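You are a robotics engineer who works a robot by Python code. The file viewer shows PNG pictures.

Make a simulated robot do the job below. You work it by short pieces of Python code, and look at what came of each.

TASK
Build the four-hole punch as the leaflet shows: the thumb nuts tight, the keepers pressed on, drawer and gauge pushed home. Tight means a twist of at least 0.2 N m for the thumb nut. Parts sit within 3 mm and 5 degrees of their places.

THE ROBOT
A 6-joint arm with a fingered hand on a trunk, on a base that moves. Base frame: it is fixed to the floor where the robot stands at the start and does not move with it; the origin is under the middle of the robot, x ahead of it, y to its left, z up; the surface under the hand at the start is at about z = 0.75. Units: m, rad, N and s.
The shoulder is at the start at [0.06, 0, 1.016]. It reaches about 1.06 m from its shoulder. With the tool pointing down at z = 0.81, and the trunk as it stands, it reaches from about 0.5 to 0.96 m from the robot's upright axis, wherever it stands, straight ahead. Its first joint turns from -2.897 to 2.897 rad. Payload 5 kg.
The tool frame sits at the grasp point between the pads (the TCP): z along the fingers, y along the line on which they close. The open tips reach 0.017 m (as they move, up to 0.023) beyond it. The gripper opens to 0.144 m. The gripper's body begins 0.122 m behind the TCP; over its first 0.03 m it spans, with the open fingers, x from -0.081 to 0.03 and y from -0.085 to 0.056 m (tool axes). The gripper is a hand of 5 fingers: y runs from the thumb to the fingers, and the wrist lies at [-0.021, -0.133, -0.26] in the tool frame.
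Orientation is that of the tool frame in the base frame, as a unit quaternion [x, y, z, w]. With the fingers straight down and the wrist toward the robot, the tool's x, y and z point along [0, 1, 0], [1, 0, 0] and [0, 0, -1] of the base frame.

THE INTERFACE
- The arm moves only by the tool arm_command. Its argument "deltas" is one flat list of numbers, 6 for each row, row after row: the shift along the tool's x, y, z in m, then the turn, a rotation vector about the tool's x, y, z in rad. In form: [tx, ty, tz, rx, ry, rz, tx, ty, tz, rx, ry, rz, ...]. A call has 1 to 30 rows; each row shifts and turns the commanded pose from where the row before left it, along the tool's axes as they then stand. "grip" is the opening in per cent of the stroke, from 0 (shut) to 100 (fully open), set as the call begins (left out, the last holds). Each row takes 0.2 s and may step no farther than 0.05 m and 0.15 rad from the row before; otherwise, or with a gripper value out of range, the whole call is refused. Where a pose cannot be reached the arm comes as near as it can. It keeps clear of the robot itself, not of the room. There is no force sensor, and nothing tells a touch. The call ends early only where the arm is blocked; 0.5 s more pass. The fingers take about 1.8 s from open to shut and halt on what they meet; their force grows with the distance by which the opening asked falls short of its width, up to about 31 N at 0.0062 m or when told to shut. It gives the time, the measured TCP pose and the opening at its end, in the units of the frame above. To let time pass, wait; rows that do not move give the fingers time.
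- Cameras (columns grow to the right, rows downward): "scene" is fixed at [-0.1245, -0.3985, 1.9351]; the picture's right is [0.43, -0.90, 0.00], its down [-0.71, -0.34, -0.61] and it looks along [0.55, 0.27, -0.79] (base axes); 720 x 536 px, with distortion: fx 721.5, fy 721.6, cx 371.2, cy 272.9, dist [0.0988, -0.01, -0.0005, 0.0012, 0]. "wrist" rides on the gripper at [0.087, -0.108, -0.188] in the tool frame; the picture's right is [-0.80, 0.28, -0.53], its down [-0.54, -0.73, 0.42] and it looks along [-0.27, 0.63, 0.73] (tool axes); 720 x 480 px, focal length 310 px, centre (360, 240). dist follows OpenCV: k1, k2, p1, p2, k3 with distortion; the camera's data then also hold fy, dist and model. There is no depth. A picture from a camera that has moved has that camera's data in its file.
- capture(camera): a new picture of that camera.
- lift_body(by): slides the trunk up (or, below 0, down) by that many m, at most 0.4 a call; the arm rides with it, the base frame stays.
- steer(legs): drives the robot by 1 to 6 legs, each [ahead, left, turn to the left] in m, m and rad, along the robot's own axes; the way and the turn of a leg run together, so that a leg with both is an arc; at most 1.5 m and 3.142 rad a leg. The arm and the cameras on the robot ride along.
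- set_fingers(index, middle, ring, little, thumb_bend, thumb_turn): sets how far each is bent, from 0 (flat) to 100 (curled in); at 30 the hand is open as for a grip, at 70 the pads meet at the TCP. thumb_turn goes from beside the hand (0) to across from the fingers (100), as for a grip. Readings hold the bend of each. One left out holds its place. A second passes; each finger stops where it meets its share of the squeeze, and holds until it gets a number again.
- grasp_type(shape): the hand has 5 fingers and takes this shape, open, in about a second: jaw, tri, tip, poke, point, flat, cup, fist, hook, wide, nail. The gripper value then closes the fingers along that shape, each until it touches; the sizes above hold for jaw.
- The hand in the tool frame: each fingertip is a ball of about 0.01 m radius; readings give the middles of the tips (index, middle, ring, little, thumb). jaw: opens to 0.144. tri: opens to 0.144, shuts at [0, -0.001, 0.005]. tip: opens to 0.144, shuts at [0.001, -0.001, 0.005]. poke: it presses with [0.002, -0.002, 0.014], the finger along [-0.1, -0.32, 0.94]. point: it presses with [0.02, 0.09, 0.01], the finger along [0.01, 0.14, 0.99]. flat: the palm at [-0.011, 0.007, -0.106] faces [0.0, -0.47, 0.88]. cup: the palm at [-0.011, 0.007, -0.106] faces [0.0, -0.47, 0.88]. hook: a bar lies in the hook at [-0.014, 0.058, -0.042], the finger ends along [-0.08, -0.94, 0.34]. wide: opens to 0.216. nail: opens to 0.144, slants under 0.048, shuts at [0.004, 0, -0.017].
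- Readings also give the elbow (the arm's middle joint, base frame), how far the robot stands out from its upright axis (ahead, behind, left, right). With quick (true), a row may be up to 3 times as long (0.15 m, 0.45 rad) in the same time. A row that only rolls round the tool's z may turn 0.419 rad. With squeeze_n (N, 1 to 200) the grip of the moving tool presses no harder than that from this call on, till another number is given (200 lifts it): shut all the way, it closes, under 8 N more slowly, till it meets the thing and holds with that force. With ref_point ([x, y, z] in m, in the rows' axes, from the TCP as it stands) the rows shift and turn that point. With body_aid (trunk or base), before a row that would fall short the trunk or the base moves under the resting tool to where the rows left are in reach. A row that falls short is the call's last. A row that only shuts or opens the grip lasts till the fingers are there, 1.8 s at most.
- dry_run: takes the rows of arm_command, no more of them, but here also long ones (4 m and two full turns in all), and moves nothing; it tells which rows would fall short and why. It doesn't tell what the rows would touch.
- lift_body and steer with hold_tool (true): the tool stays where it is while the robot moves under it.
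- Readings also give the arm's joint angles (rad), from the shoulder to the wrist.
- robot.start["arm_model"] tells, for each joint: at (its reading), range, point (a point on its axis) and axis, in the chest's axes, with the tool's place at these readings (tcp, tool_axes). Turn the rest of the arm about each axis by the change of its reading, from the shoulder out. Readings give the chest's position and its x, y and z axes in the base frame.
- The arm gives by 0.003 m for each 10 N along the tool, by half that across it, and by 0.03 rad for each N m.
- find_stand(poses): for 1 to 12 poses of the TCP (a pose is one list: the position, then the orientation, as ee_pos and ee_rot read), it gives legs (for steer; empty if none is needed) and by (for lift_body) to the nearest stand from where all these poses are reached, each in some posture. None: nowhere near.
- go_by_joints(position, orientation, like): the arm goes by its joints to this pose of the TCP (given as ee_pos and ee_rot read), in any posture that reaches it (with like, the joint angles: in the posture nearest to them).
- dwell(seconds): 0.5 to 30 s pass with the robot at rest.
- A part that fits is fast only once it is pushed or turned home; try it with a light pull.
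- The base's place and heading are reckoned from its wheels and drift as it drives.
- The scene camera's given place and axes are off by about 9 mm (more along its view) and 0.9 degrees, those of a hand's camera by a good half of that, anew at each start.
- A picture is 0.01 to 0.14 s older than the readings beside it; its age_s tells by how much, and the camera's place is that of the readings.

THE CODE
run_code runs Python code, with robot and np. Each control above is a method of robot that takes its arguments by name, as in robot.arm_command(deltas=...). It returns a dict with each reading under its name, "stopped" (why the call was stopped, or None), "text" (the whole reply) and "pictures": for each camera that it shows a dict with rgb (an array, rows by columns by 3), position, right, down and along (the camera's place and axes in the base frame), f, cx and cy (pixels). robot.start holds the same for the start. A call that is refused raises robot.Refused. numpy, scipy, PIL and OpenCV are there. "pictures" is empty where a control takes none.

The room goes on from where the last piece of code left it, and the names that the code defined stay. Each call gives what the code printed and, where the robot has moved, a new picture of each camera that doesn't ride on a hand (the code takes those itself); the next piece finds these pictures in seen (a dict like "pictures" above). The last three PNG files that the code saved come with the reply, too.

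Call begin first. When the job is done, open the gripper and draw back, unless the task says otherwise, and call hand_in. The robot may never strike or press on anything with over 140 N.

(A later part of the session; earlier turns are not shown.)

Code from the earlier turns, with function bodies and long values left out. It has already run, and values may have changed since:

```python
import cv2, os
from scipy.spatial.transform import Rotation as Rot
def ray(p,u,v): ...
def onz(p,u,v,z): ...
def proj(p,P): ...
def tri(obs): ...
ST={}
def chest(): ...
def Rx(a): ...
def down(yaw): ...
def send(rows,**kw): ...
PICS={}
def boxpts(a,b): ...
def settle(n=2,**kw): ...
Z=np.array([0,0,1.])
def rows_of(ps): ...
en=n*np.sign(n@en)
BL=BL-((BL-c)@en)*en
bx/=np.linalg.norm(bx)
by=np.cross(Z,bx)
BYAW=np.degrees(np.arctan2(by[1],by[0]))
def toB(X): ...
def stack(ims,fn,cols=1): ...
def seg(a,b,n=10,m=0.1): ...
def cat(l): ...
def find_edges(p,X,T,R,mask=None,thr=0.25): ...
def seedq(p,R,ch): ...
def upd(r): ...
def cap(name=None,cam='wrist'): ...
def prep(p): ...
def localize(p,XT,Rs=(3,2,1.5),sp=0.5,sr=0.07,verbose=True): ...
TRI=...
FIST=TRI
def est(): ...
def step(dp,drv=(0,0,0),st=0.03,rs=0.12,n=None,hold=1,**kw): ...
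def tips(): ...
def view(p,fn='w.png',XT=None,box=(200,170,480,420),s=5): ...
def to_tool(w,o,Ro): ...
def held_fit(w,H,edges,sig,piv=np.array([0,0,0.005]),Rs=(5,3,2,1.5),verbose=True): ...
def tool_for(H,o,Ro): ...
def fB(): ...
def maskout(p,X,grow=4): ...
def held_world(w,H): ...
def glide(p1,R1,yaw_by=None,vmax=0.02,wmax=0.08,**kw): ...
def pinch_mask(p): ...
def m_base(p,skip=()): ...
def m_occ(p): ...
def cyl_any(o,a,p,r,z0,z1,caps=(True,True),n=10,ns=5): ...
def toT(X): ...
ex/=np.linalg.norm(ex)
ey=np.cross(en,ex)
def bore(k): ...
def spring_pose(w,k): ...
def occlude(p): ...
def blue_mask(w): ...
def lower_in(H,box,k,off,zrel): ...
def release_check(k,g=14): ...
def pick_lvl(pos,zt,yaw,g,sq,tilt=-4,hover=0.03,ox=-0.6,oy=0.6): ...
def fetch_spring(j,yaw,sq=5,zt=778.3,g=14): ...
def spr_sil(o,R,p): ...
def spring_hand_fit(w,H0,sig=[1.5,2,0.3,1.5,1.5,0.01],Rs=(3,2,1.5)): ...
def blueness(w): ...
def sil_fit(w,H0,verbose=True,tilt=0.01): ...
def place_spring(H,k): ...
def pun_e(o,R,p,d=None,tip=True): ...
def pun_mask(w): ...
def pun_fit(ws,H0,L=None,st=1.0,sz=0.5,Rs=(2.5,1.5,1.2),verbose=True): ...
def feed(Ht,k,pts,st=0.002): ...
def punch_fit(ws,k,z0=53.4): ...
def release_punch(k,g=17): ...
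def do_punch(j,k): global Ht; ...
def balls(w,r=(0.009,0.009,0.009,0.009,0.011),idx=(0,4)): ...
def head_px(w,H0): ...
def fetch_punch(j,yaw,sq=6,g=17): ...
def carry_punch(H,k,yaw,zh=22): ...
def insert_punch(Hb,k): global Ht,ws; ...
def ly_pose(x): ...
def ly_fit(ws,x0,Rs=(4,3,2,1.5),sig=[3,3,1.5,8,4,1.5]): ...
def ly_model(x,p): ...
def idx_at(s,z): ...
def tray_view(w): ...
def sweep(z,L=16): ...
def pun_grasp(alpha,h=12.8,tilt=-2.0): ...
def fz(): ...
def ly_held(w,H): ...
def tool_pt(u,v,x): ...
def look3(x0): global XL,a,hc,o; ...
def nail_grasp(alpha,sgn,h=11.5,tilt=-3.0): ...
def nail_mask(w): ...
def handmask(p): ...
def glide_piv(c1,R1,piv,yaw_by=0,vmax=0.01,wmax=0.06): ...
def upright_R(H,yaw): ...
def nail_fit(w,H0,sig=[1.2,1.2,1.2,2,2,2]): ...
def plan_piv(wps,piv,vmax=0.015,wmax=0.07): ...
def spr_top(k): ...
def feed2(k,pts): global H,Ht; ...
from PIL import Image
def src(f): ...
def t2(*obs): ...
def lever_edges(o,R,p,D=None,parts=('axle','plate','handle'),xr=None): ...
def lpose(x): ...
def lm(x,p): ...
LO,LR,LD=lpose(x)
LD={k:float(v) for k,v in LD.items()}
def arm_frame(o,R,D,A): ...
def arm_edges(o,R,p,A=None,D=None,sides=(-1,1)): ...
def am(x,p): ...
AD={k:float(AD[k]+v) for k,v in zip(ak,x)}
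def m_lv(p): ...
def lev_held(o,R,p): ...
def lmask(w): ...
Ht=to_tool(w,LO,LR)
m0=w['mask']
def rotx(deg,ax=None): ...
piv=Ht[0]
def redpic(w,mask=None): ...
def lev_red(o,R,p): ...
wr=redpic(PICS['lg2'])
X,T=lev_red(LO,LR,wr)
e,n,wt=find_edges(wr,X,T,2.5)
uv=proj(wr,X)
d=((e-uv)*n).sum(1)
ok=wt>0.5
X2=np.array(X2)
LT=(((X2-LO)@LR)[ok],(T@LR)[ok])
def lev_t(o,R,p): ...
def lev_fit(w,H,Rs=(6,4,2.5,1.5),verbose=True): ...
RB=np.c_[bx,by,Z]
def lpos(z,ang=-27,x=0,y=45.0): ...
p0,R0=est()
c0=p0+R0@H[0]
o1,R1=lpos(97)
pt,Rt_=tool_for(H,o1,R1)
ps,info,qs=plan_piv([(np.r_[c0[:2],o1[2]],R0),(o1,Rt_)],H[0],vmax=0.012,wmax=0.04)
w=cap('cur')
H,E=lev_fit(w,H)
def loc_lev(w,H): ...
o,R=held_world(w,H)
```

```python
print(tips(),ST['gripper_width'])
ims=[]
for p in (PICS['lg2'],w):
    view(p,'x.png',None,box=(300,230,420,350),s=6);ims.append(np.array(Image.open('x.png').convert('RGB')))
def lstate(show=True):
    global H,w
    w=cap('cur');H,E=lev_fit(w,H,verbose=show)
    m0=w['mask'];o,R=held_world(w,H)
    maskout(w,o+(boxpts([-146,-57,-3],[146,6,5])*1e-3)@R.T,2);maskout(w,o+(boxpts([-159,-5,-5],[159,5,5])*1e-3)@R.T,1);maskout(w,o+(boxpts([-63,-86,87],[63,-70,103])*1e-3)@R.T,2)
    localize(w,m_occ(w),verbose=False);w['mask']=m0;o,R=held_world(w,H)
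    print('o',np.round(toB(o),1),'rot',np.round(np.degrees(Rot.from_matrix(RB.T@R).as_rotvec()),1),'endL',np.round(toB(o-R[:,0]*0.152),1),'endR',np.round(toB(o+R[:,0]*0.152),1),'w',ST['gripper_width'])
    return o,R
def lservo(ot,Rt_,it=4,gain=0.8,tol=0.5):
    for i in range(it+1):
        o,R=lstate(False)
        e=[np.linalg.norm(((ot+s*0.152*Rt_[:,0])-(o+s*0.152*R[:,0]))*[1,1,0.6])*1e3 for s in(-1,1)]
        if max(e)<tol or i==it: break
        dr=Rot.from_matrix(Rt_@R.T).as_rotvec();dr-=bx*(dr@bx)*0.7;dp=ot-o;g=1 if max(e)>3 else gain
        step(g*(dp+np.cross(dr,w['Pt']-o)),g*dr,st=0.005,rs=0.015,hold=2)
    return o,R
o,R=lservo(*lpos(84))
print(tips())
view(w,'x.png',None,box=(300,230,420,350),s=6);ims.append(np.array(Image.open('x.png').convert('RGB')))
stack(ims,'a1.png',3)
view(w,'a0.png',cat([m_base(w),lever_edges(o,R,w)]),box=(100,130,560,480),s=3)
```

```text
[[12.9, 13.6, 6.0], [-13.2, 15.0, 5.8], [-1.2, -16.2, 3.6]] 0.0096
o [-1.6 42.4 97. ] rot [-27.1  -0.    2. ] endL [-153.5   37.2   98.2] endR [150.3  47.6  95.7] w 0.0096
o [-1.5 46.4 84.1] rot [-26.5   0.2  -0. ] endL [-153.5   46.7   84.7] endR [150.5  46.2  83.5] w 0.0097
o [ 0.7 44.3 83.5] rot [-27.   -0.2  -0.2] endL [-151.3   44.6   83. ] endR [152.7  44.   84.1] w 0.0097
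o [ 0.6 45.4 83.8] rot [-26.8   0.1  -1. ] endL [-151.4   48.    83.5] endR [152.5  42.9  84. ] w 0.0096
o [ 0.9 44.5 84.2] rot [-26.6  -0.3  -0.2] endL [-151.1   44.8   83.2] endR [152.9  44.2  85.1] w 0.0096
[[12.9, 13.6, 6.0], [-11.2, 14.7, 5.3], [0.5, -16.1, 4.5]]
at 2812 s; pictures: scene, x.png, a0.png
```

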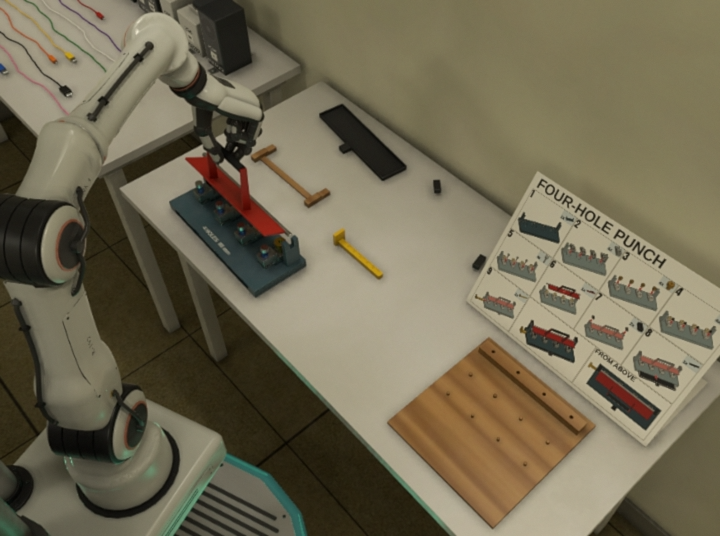

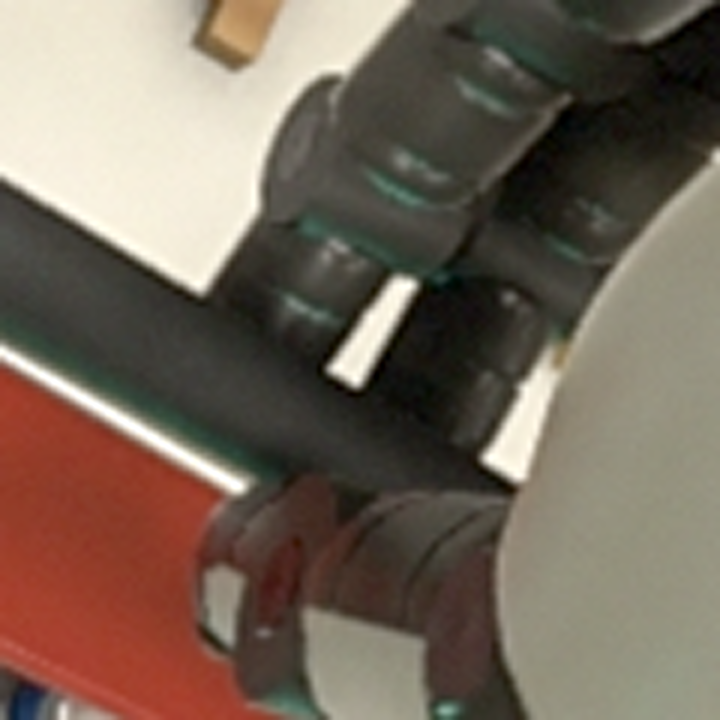

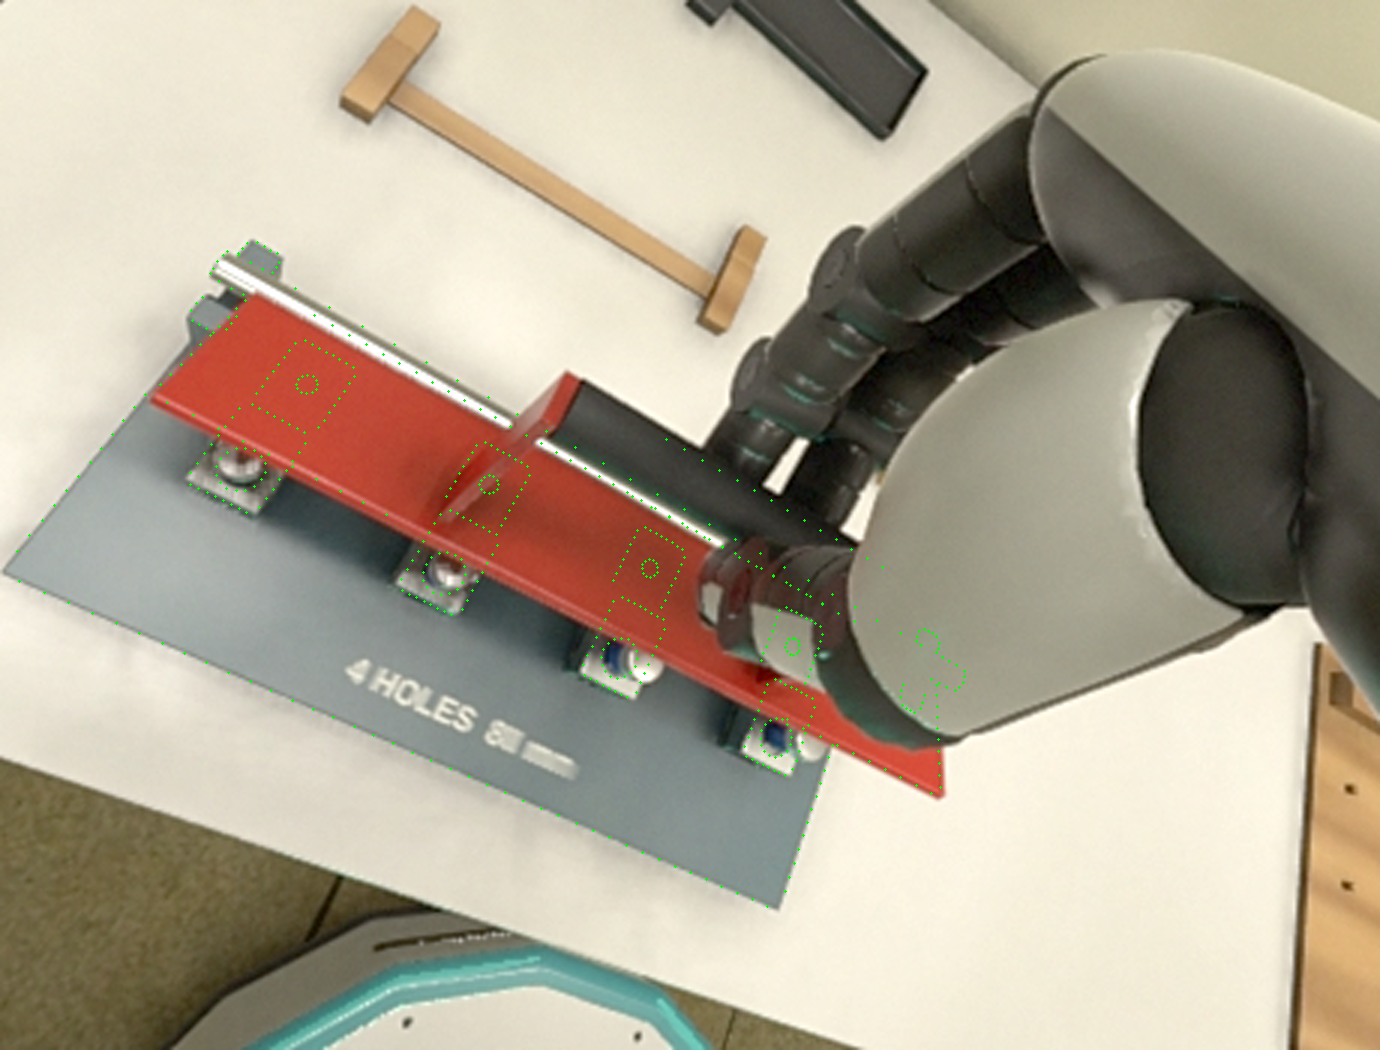

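```python
step(fB()(0,45,76)-fB()(0.8,44.6,84),st=0.003,hold=3);o,R=lstate(False)
o,R=lservo(*lpos(76),it=1,gain=0.6,tol=1.0)
step([0,0,-0.007],st=0.002,hold=2);o,R=lstate()
view(w,'a0.png',cat([m_base(w),lever_edges(o,R,w)]),box=(130,180,250,280),s=8)
view(w,'a1.png',None,box=(100,130,560,480),s=3)
```

```text
o [-0.6 45.5 76.5] rot [-26.6  -0.2  -0.2] endL [-152.6   45.9   75.8] endR [151.4  45.   77.1] w 0.0097
o [-0.5 45.5 76.2] rot [-26.6  -0.2  -0.2] endL [-152.5   45.9   75.6] endR [151.5  45.2  76.8] w 0.0097
o [-0.2 44.5 76.2] rot [-26.9  -0.1  -0.3] endL [-152.2   45.1   75.8] endR [151.8  43.9  76.5] w 0.0097
[-0.02 -0.13  0.04 -0.37  0.28 -0.03] sd [0.14 0.41 0.87 0.27 0.12 0.07] n 72 med 0.17
o [-0.9 44.9 68.5] rot [-26.5   0.1  -0.2] endL [-152.9   45.4   68.7] endR [151.1  44.4  68.3] w 0.0097
at 2815 s; pictures: scene, a0.png, a1.png
```

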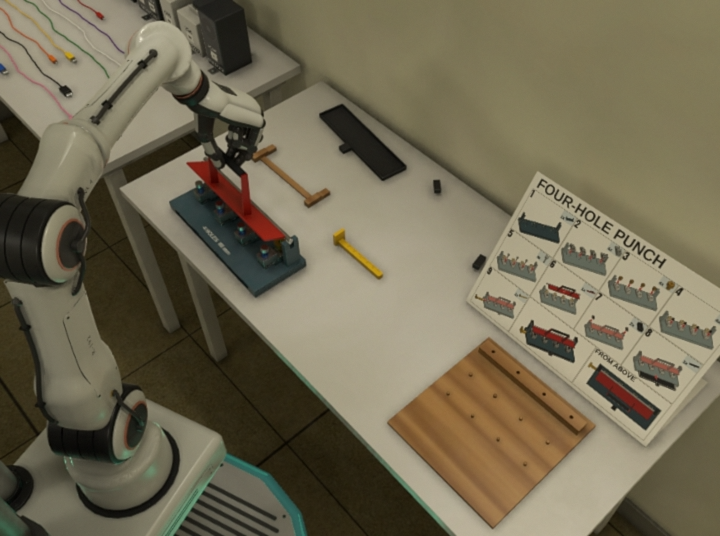

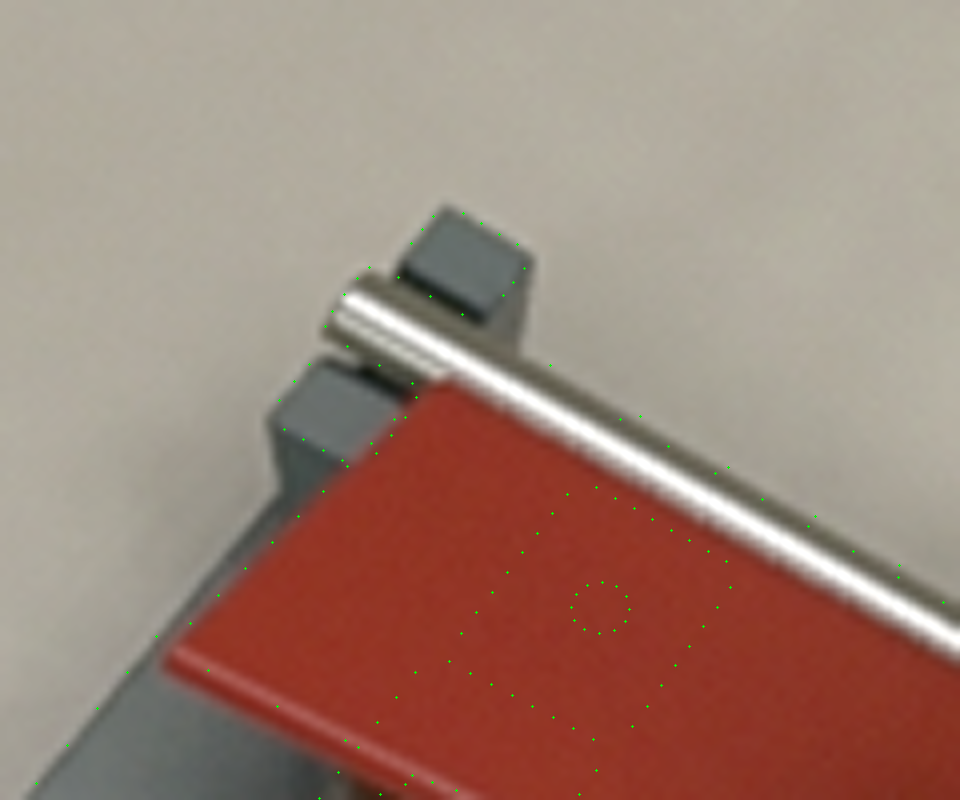

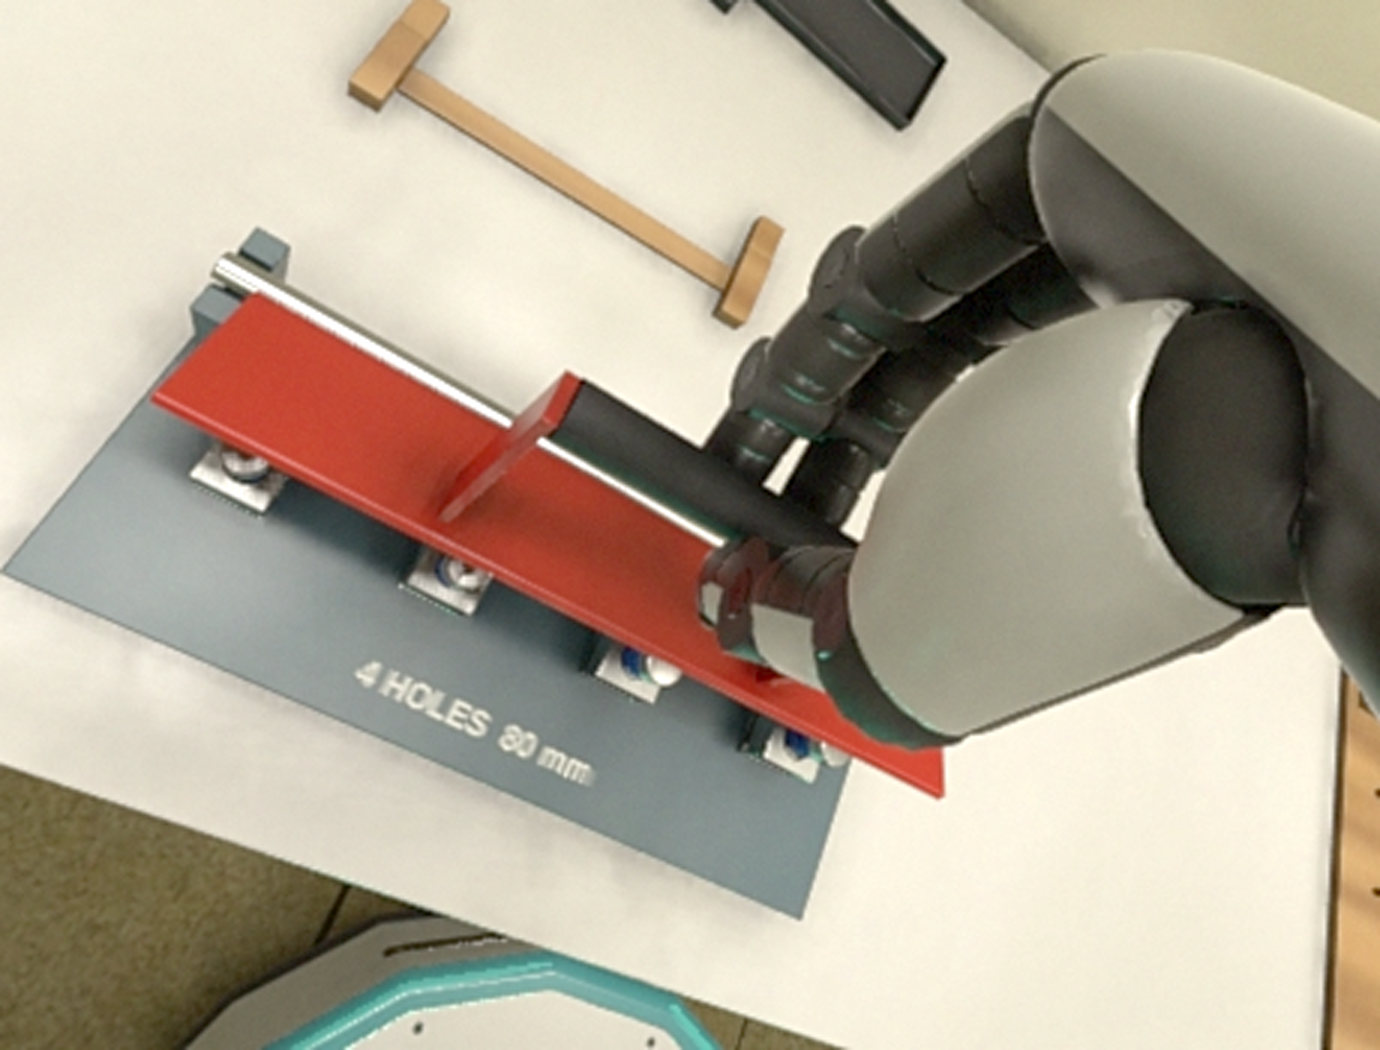

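```python
step(bx*0.0008+[0,0,-0.004],st=0.002,hold=2);o,R=lstate()
for k in range(2):
    if abs(np.degrees(Rot.from_matrix(RB.T@R).as_rotvec())[1])>0.8: break
    step([0,0,-0.004],st=0.002,hold=2);o,R=lstate()
view(w,'a0.png',cat([m_base(w),lever_edges(o,R,w)]),box=(130,180,250,280),s=8)
view(w,'a1.png',None,box=(100,130,560,480),s=3)
```

```text
[-0.08 -0.1   0.07  0.11 -0.25  0.51] sd [0.13 0.41 0.86 0.26 0.12 0.07] n 73 med 0.16
o [ 0.6 44.7 64.7] rot [-26.6  -0.1  -0.7] endL [-151.4   46.4   64. ] endR [152.6  42.9  65.4] w 0.0097
[ 0.03 -0.04 -0.01 -0.27  0.18 -0.2 ] sd [0.13 0.4  0.85 0.26 0.12 0.07] n 73 med 0.15
o [ 0.6 45.1 60.1] rot [-26.3   0.1  -0.5] endL [-151.4   46.4   60.1] endR [152.6  43.9  60.2] w 0.0096
[-0.04  0.04  0.27  0.21  0.08 -0.03] sd [0.14 0.4  0.86 0.26 0.12 0.07] n 73 med 0.11
o [ 0.5 45.3 55.8] rot [-26.6   0.2  -0.4] endL [-151.5   46.5   55.9] endR [152.5  44.1  55.6] w 0.0096
at 2818 s; pictures: scene, a0.png, a1.png
```

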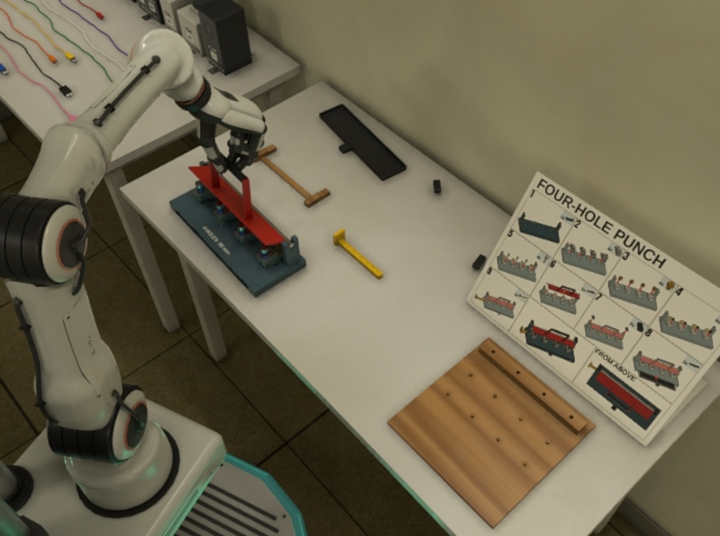

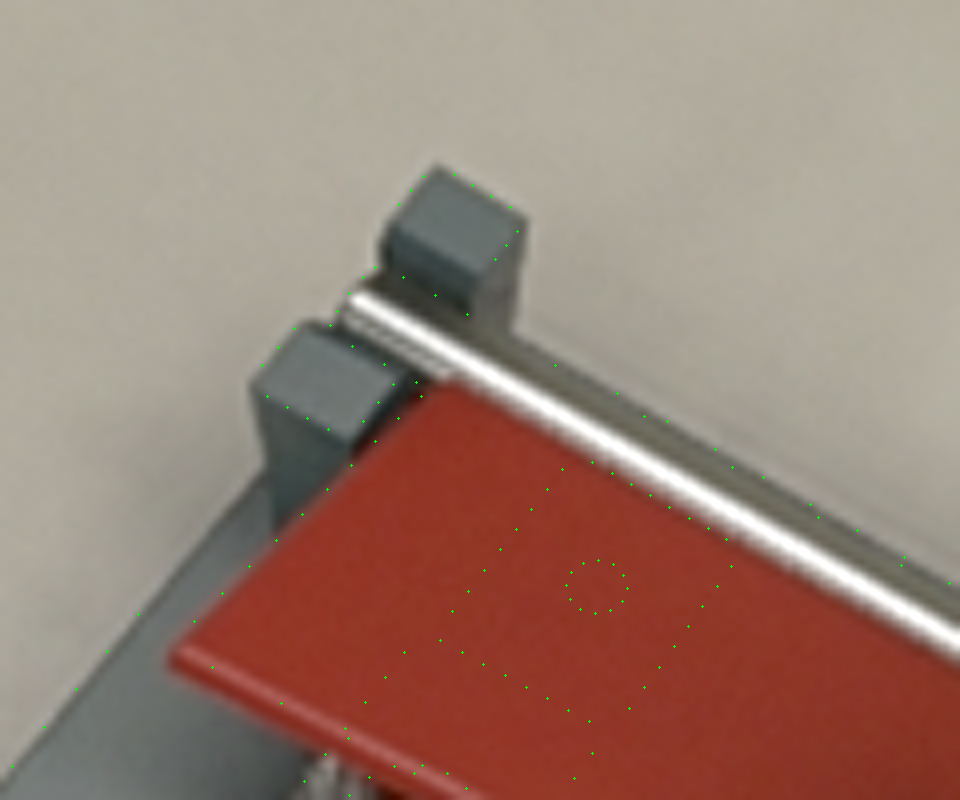

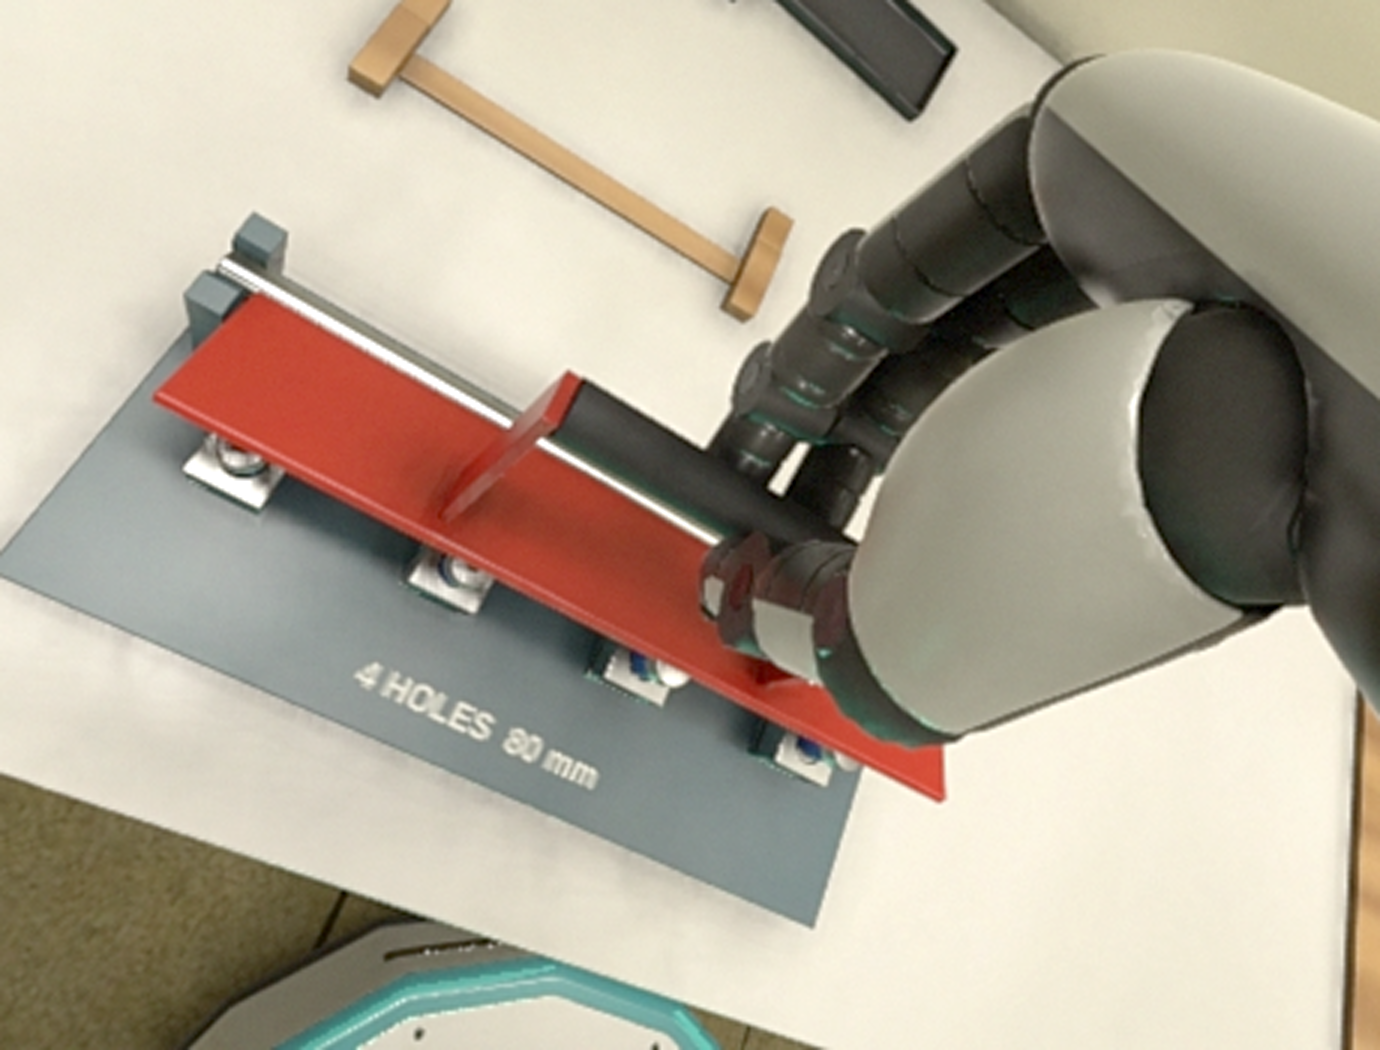

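```python
p0,R0=est();c0=p0+R0@H[0]
glide_piv(c0-[0,0,0.0008],rotx(14)@R0,H[0],wmax=0.05);o,R=lstate()
a=np.degrees(Rot.from_matrix(RB.T@R).as_rotvec())[0]
p0,R0=est();c0=p0+R0@H[0]
dd=fB()(0,45,55.0)-o
glide_piv(c0+np.clip(dd,-0.001,0.001),rotx(-2.0-a)@R0,H[0],wmax=0.04);o,R=lstate()
view(w,'a1.png',cat([m_base(w),lever_edges(o,R,w)]),box=(100,130,560,480),s=3)
```

```text
n 8 err 0.0000 dq 0.08 minq5 1.05
[-0.41  0.75 -0.42 -0.21  0.38 -0.12] sd [0.13 0.41 0.84 0.25 0.12 0.07] n 73 med 0.16
o [ 0.3 44.6 56.2] rot [-12.7   0.6  -0. ] endL [-151.7   44.8   57.7] endR [152.3  44.5  54.7] w 0.0085
n 8 err 0.0000 dq 0.07 minq5 1.02
[ 0.03 -0.15 -0.5   0.09 -0.11 -0.19] sd [0.14 0.39 0.85 0.25 0.12 0.07] n 73 med 0.15
o [ 0.2 44.  55.1] rot [-2.2  0.6 -0. ] endL [-151.8   44.    56.7] endR [152.2  44.   53.5] w 0.0085
at 2822 s; pictures: scene, a1.png
```

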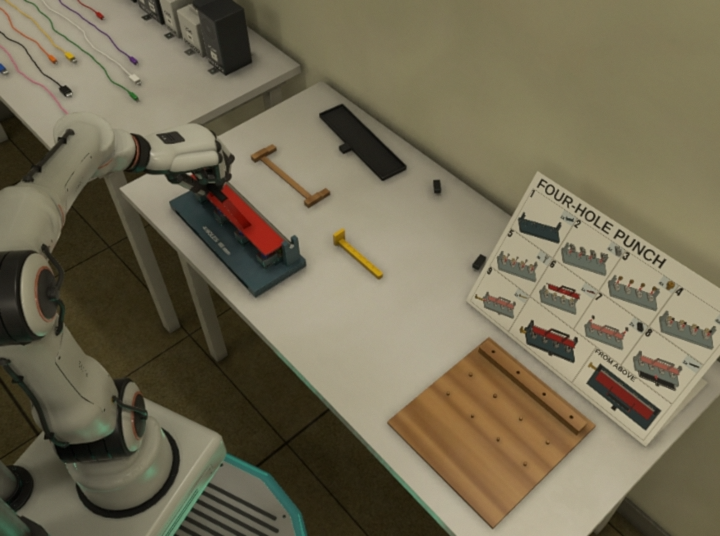

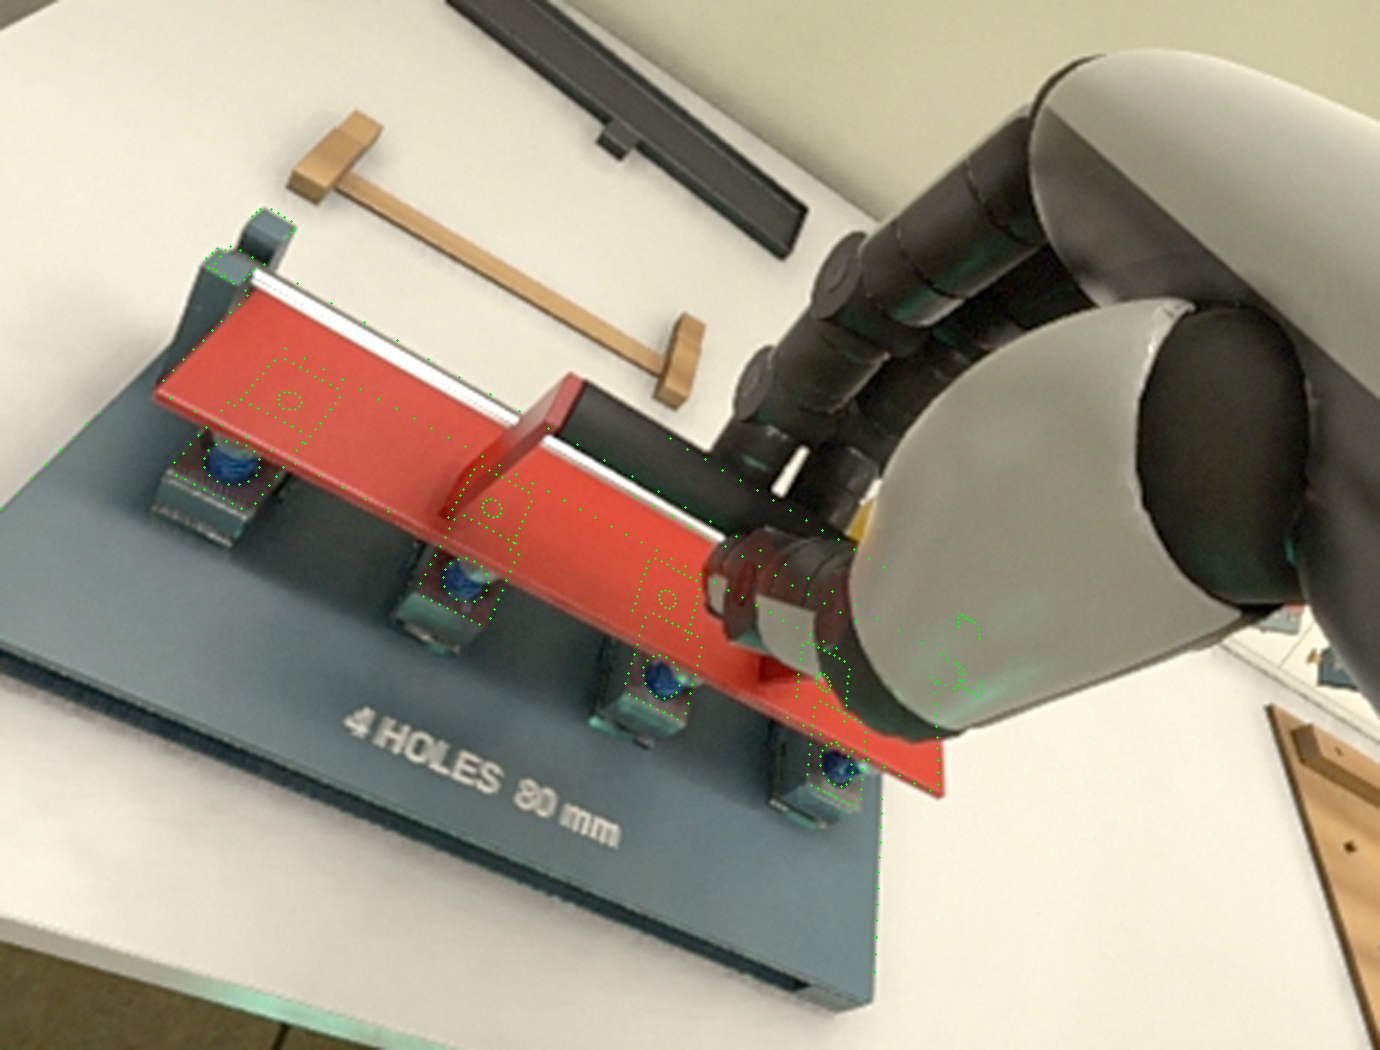

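```python
p0,R0=est();c0=p0+R0@H[0]
glide_piv(c0+by*0.0005,rotx(1.3)@R0,H[0],wmax=0.04);o,R=lstate()
settle(3,grip=12,squeeze_n=8);settle(3,grip=18);settle(2,grip=28)
o,R=lstate()
LPOS=(o,R)
step(-est()[1][:,2]*0.05,st=0.012)
w=cap('lv6');view(w,'a1.png',cat([m_base(w),lever_edges(o,R,w)]),box=(100,130,560,480),s=3)
```

```text
n 2 err 0.0000 dq 0.03 minq5 1.03
[-0.07 -0.18 -0.23 -0.35  0.02  0.06] sd [0.14 0.4  0.85 0.25 0.12 0.07] n 72 med 0.17
o [ 0.3 44.1 55.4] rot [-0.6  0.5 -0. ] endL [-151.7   44.1   56.8] endR [152.3  44.1  53.9] w 0.0085
[-0.4  -2.76  0.13 -0.33 -0.21  0.08] sd [0.14 0.44 0.87 0.27 0.13 0.1 ] n 63 med 0.18
o [ 0.8 44.5 55.8] rot [ 0.4  0.3 -0.1] endL [-151.2   44.8   56.8] endR [152.8  44.2  54.9] w 0.0381
at 2829 s; pictures: scene, a1.png
```

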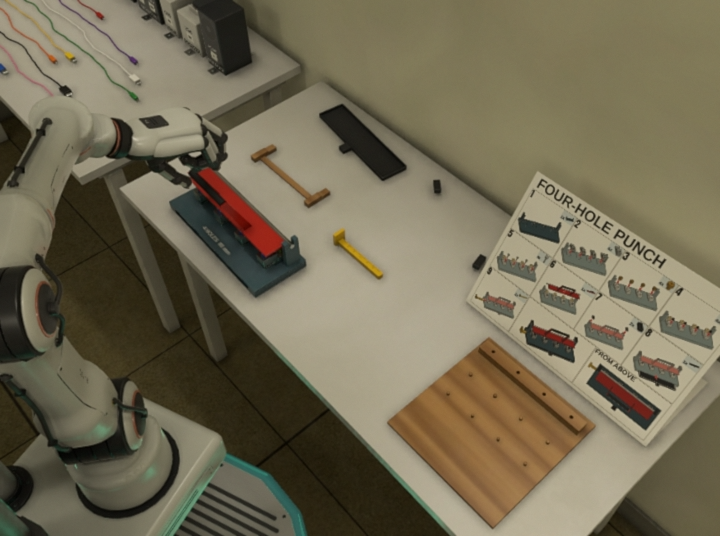

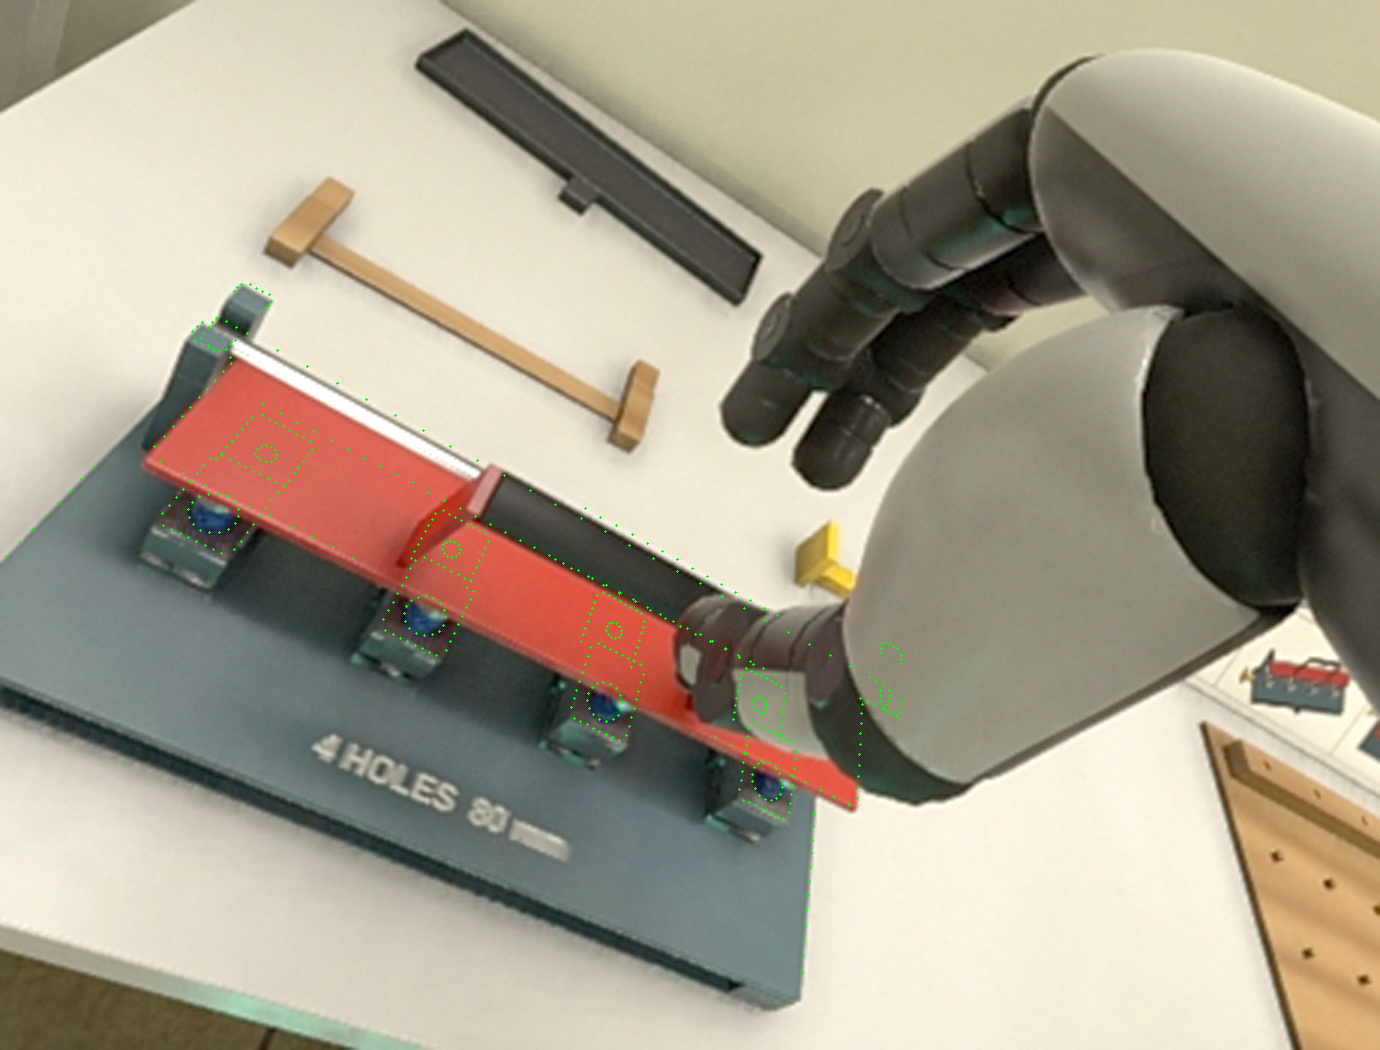

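```python
LPOS=(fB()(0,45,55),RB.copy())
_occ0=occlude
def occlude(p):
    _occ0(p);o,R=LPOS
    maskout(p,o+(boxpts([-146,-57,-3],[146,6,5])*1e-3)@R.T,2);maskout(p,o+(boxpts([-63,-86,87],[63,-70,103])*1e-3)@R.T,2)
    for s in(-60,60): maskout(p,o+np.array([[s+dx,y,z] for dx in(-2,2) for y,z in((-31,0),(-48,0),(-86,92),(-71,100))])*1e-3@R.T,2)
x=localize(w,m_occ(w))
K1,e=tri([(PICS['lv1'],384,194),(PICS['lv3'],363.5,153)]);print(K1,toB(K1),e)
K2,e=tri([(PICS['l5'],118.5,381),(PICS['lv5'],520,381)]);print(K2,toB(K2),toT(K2),e)
print('leaflet BL',BL,toB(BL),ex,ey,en)
for n,uv in (('lv3',[(0,97),(250,119),(490,143)]),('lv2',[(206,41),(400,182)])):
    for u,v in uv: print(n,np.round(onz(PICS[n],u,v,0.75),3),np.round(toB(onz(PICS[n],u,v,0.75))))
step([0,0,0.02])
upd(robot.grasp_type(shape='tip'));settle(2,grip=20)
glide(fB()(235,120,190),down(BYAW+20),vmax=0.03,wmax=0.1)
w=cap('k0');localize(w,m_occ(w));view(w,'a0.png',cat([m_base(w),lever_edges(*LPOS,w)]),box=(0,0,720,480),s=2)
```

```text
[ 0.15 -0.05 -0.21  0.03 -0.04 -0.02] sd [0.25 0.22 0.21 0.05 0.06 0.05] n 90 med 0.20
[ 1.0142 -0.0133  0.7664] [177.9554 432.2166  -6.8232] [array([-0.0107,  0.0079]), array([ 0.0055, -0.0117])]
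[ 0.8501 -0.1826  0.7613] [398.011  347.6234 -11.8591] [-277.4459  278.3071  761.3409] [array([-0.0136, -0.7581]), array([-0.0959,  0.3298])]
leaflet BL [ 0.7404 -0.2019  0.7504] [458.7332 254.2559 -22.7887] [-0.3637 -0.9315  0.    ] [ 0.4663 -0.1821  0.8657] [-0.8064  0.3148  0.5006]
lv3 [1.234 0.364 0.75 ] [-255.  486.  -23.]
lv3 [1.145 0.13  0.75 ] [ -5. 496. -23.]
lv3 [ 0.869 -0.563  0.75 ] [740. 514. -23.]
lv2 [1.26  0.416 0.75 ] [-314.  490.  -23.]
lv2 [1.118 0.048 0.75 ] [ 81. 503. -23.]
[ 1.37  0.58 -0.62  0.02 -0.12 -0.03] sd [0.18 0.18 0.32 0.06 0.06 0.03] n 69 med 0.07
at 2837 s; pictures: scene, a0.png
```

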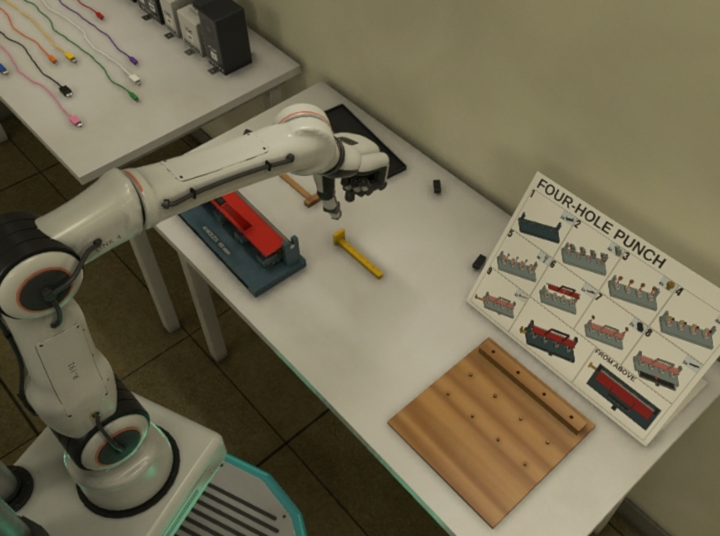

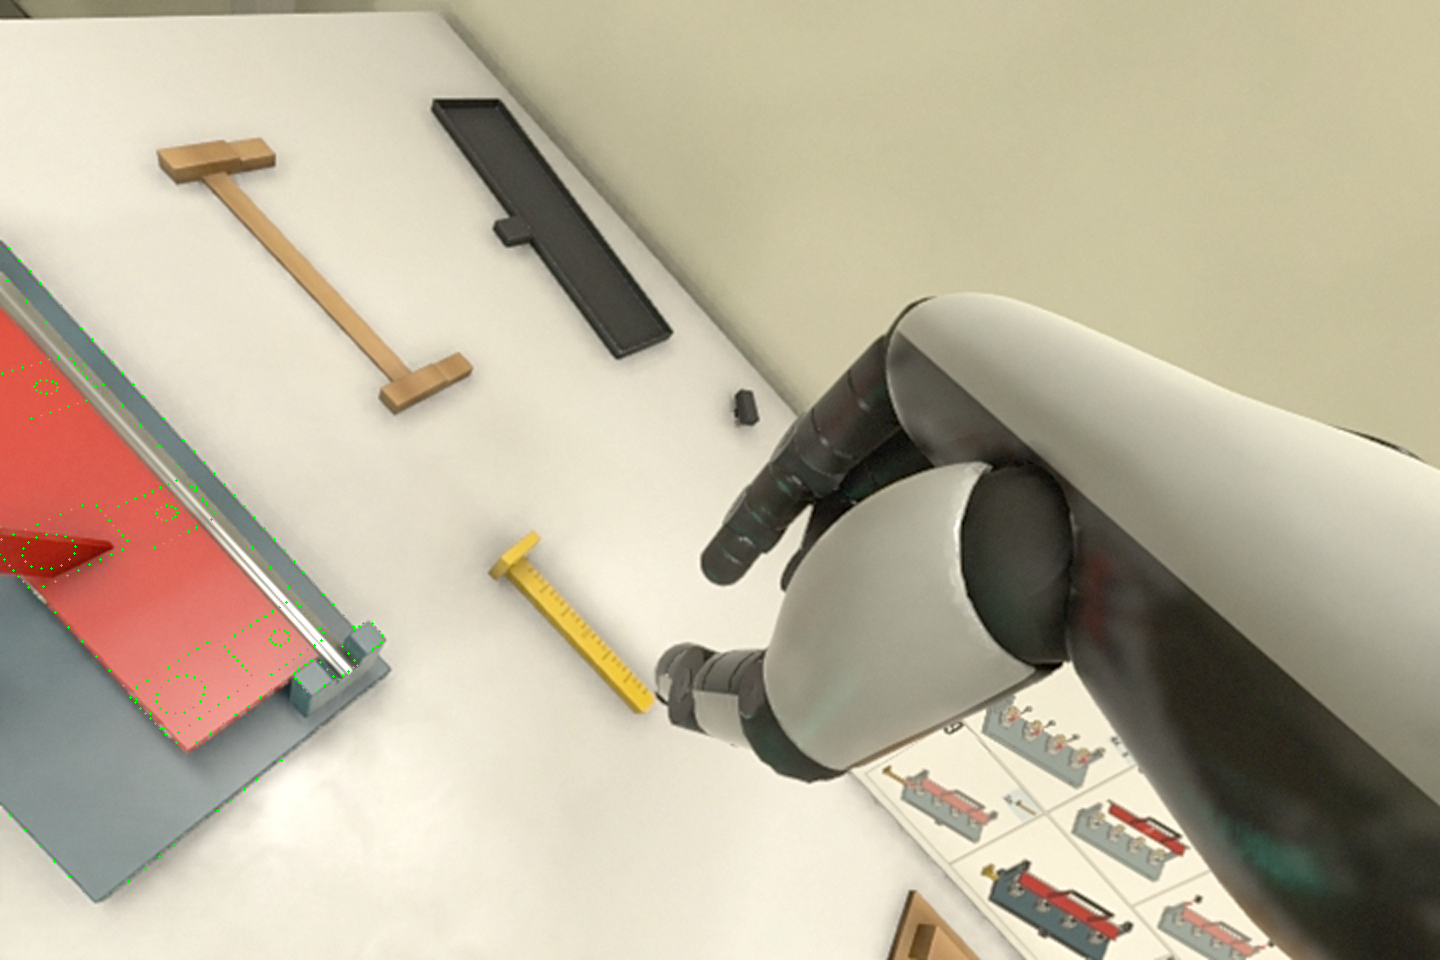

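```python
print(np.round(FIST*1e3).astype(int).tolist());print(np.round(TRI*1e3).astype(int).tolist())
print({k:ST[k] for k in ST if k in('stands out','extent','chest','elbow')}, list(ST.keys()))
for nm,K in(('K1',K1),('K2',K2)):
    for yaw in(-120,-90,-60,-30,0,30,60):
        out=[]
        for dz in(0.0,0.1):
            q,e=seedq(K+[0,0,dz+0.005],down(BYAW+yaw)@Rx(-4),chest());out.append((round(e,4),np.round(q[[3,5,6]],2).tolist()))
        print(nm,yaw,out)
ims=[]
for n,(u,v),r in(('lv1',(384,194),25),('lv3',(363,153),25),('k0',(372,204),25),('l5',(118,381),35),('lv5',(520,381),25),('side4',proj(PICS['side4'],K2)[0],25)):
    view(PICS[n],'x.png',None,box=(int(u-r),int(v-r),int(u+r),int(v+r)),s=10);ims.append(np.array(Image.open('x.png').convert('RGB').resize((500,500))))
stack(ims,'a0.png',3)
```

```text
[[-25, -45, -30], [-25, -45, 17], [-25, 45, -30], [-25, 45, 17], [25, -45, -30], [25, -45, 17], [25, 45, -30], [25, 45, 17], [-82, -94, -184], [-82, -94, -45], [-82, 80, -184], [-82, 80, -45], [34, -94, -184], [34, -94, -45], [34, 80, -184], [34, 80, -45], [58, -139, -219], [58, -139, -159], [58, -79, -219], [58, -79, -159], [118, -139, -219], [118, -139, -159], [118, -79, -219], [118, -79, -159], [-71, -183, -310], [-71, -183, -210], [-71, -83, -310], [-71, -83, -210], [29, -183, -310], [29, -183, -210], [29, -83, -310], [29, -83, -210]]
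[[-25, -45, -30], [-25, -45, 17], [-25, 45, -30], [-25, 45, 17], [25, -45, -30], [25, -45, 17], [25, 45, -30], [25, 45, 17], [-82, -94, -184], [-82, -94, -45], [-82, 80, -184], [-82, 80, -45], [34, -94, -184], [34, -94, -45], [34, 80, -184], [34, 80, -45], [58, -139, -219], [58, -139, -159], [58, -79, -219], [58, -79, -159], [118, -139, -219], [118, -139, -159], [118, -79, -219], [118, -79, -159], [-71, -183, -310], [-71, -183, -210], [-71, -83, -310], [-71, -83, -210], [29, -183, -310], [29, -183, -210], [29, -83, -310], [29, -83, -210]]
{'elbow': [0.1873, 0.1829, 1.2734], 'stands out': [0.658, 0.319, 0.319, 0.319]} ['stopped', 't', 'ee_pos', 'ee_rot', 'gripper_width', 'shape', 'bend', 'fingertips', 'joint angles', 'elbow', 'trunk travel left (down, up)', 'robot x, y, heading', 'stands out', 'chest position', 'chest axes', 'arm_model', "joints allow a turn about the tool's z of"]
K1 -120 [(np.float64(0.1441), [0.21, 2.23, 1.48]), (np.float64(0.1577), [0.21, 2.34, 1.34])]
K1 -90 [(np.float64(0.0905), [0.21, 1.96, 1.2]), (np.float64(0.1034), [0.21, 2.05, 1.09])]
K1 -60 [(np.float64(0.0343), [0.21, 1.66, 0.92]), (np.float64(0.0476), [0.21, 1.74, 0.81])]
K1 -30 [(np.float64(0.0), [0.61, 1.14, 0.71]), (np.float64(0.0033), [0.21, 1.46, 0.42])]
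K1 0 [(np.float64(0.0), [0.87, 0.71, 0.1]), (np.float64(0.0131), [0.03, 1.37, -0.21])]
K1 30 [(np.float64(0.0), [0.66, 0.92, -0.91]), (np.float64(0.0005), [0.21, 1.3, -0.88])]
K1 60 [(np.float64(0.0297), [0.21, 1.41, -1.55]), (np.float64(0.0431), [0.21, 1.5, -1.51])]
K2 -120 [(np.float64(0.053), [0.21, 2.36, 1.16]), (np.float64(0.0668), [0.21, 2.5, 0.99])]
K2 -90 [(np.float64(0.0), [0.41, 1.93, 1.05]), (np.float64(0.011), [0.21, 2.15, 0.79])]
K2 -60 [(np.float64(0.0), [1.12, 1.16, 1.16]), (np.float64(0.0), [0.98, 1.35, 0.94])]
K2 -30 [(np.float64(0.0), [1.37, 0.62, 0.8]), (np.float64(0.0), [1.26, 0.82, 0.56])]
K2 0 [(np.float64(0.0), [1.38, 0.46, -0.49]), (np.float64(0.0), [1.27, 0.69, -0.45])]
K2 30 [(np.float64(0.0), [1.15, 0.9, -1.44]), (np.float64(0.0), [1.02, 1.09, -1.34])]
K2 60 [(np.float64(0.0), [0.53, 1.59, -1.95]), (np.float64(0.0067), [0.21, 1.86, -1.89])]
at 2837 s; pictures: x.png, a0.png
```

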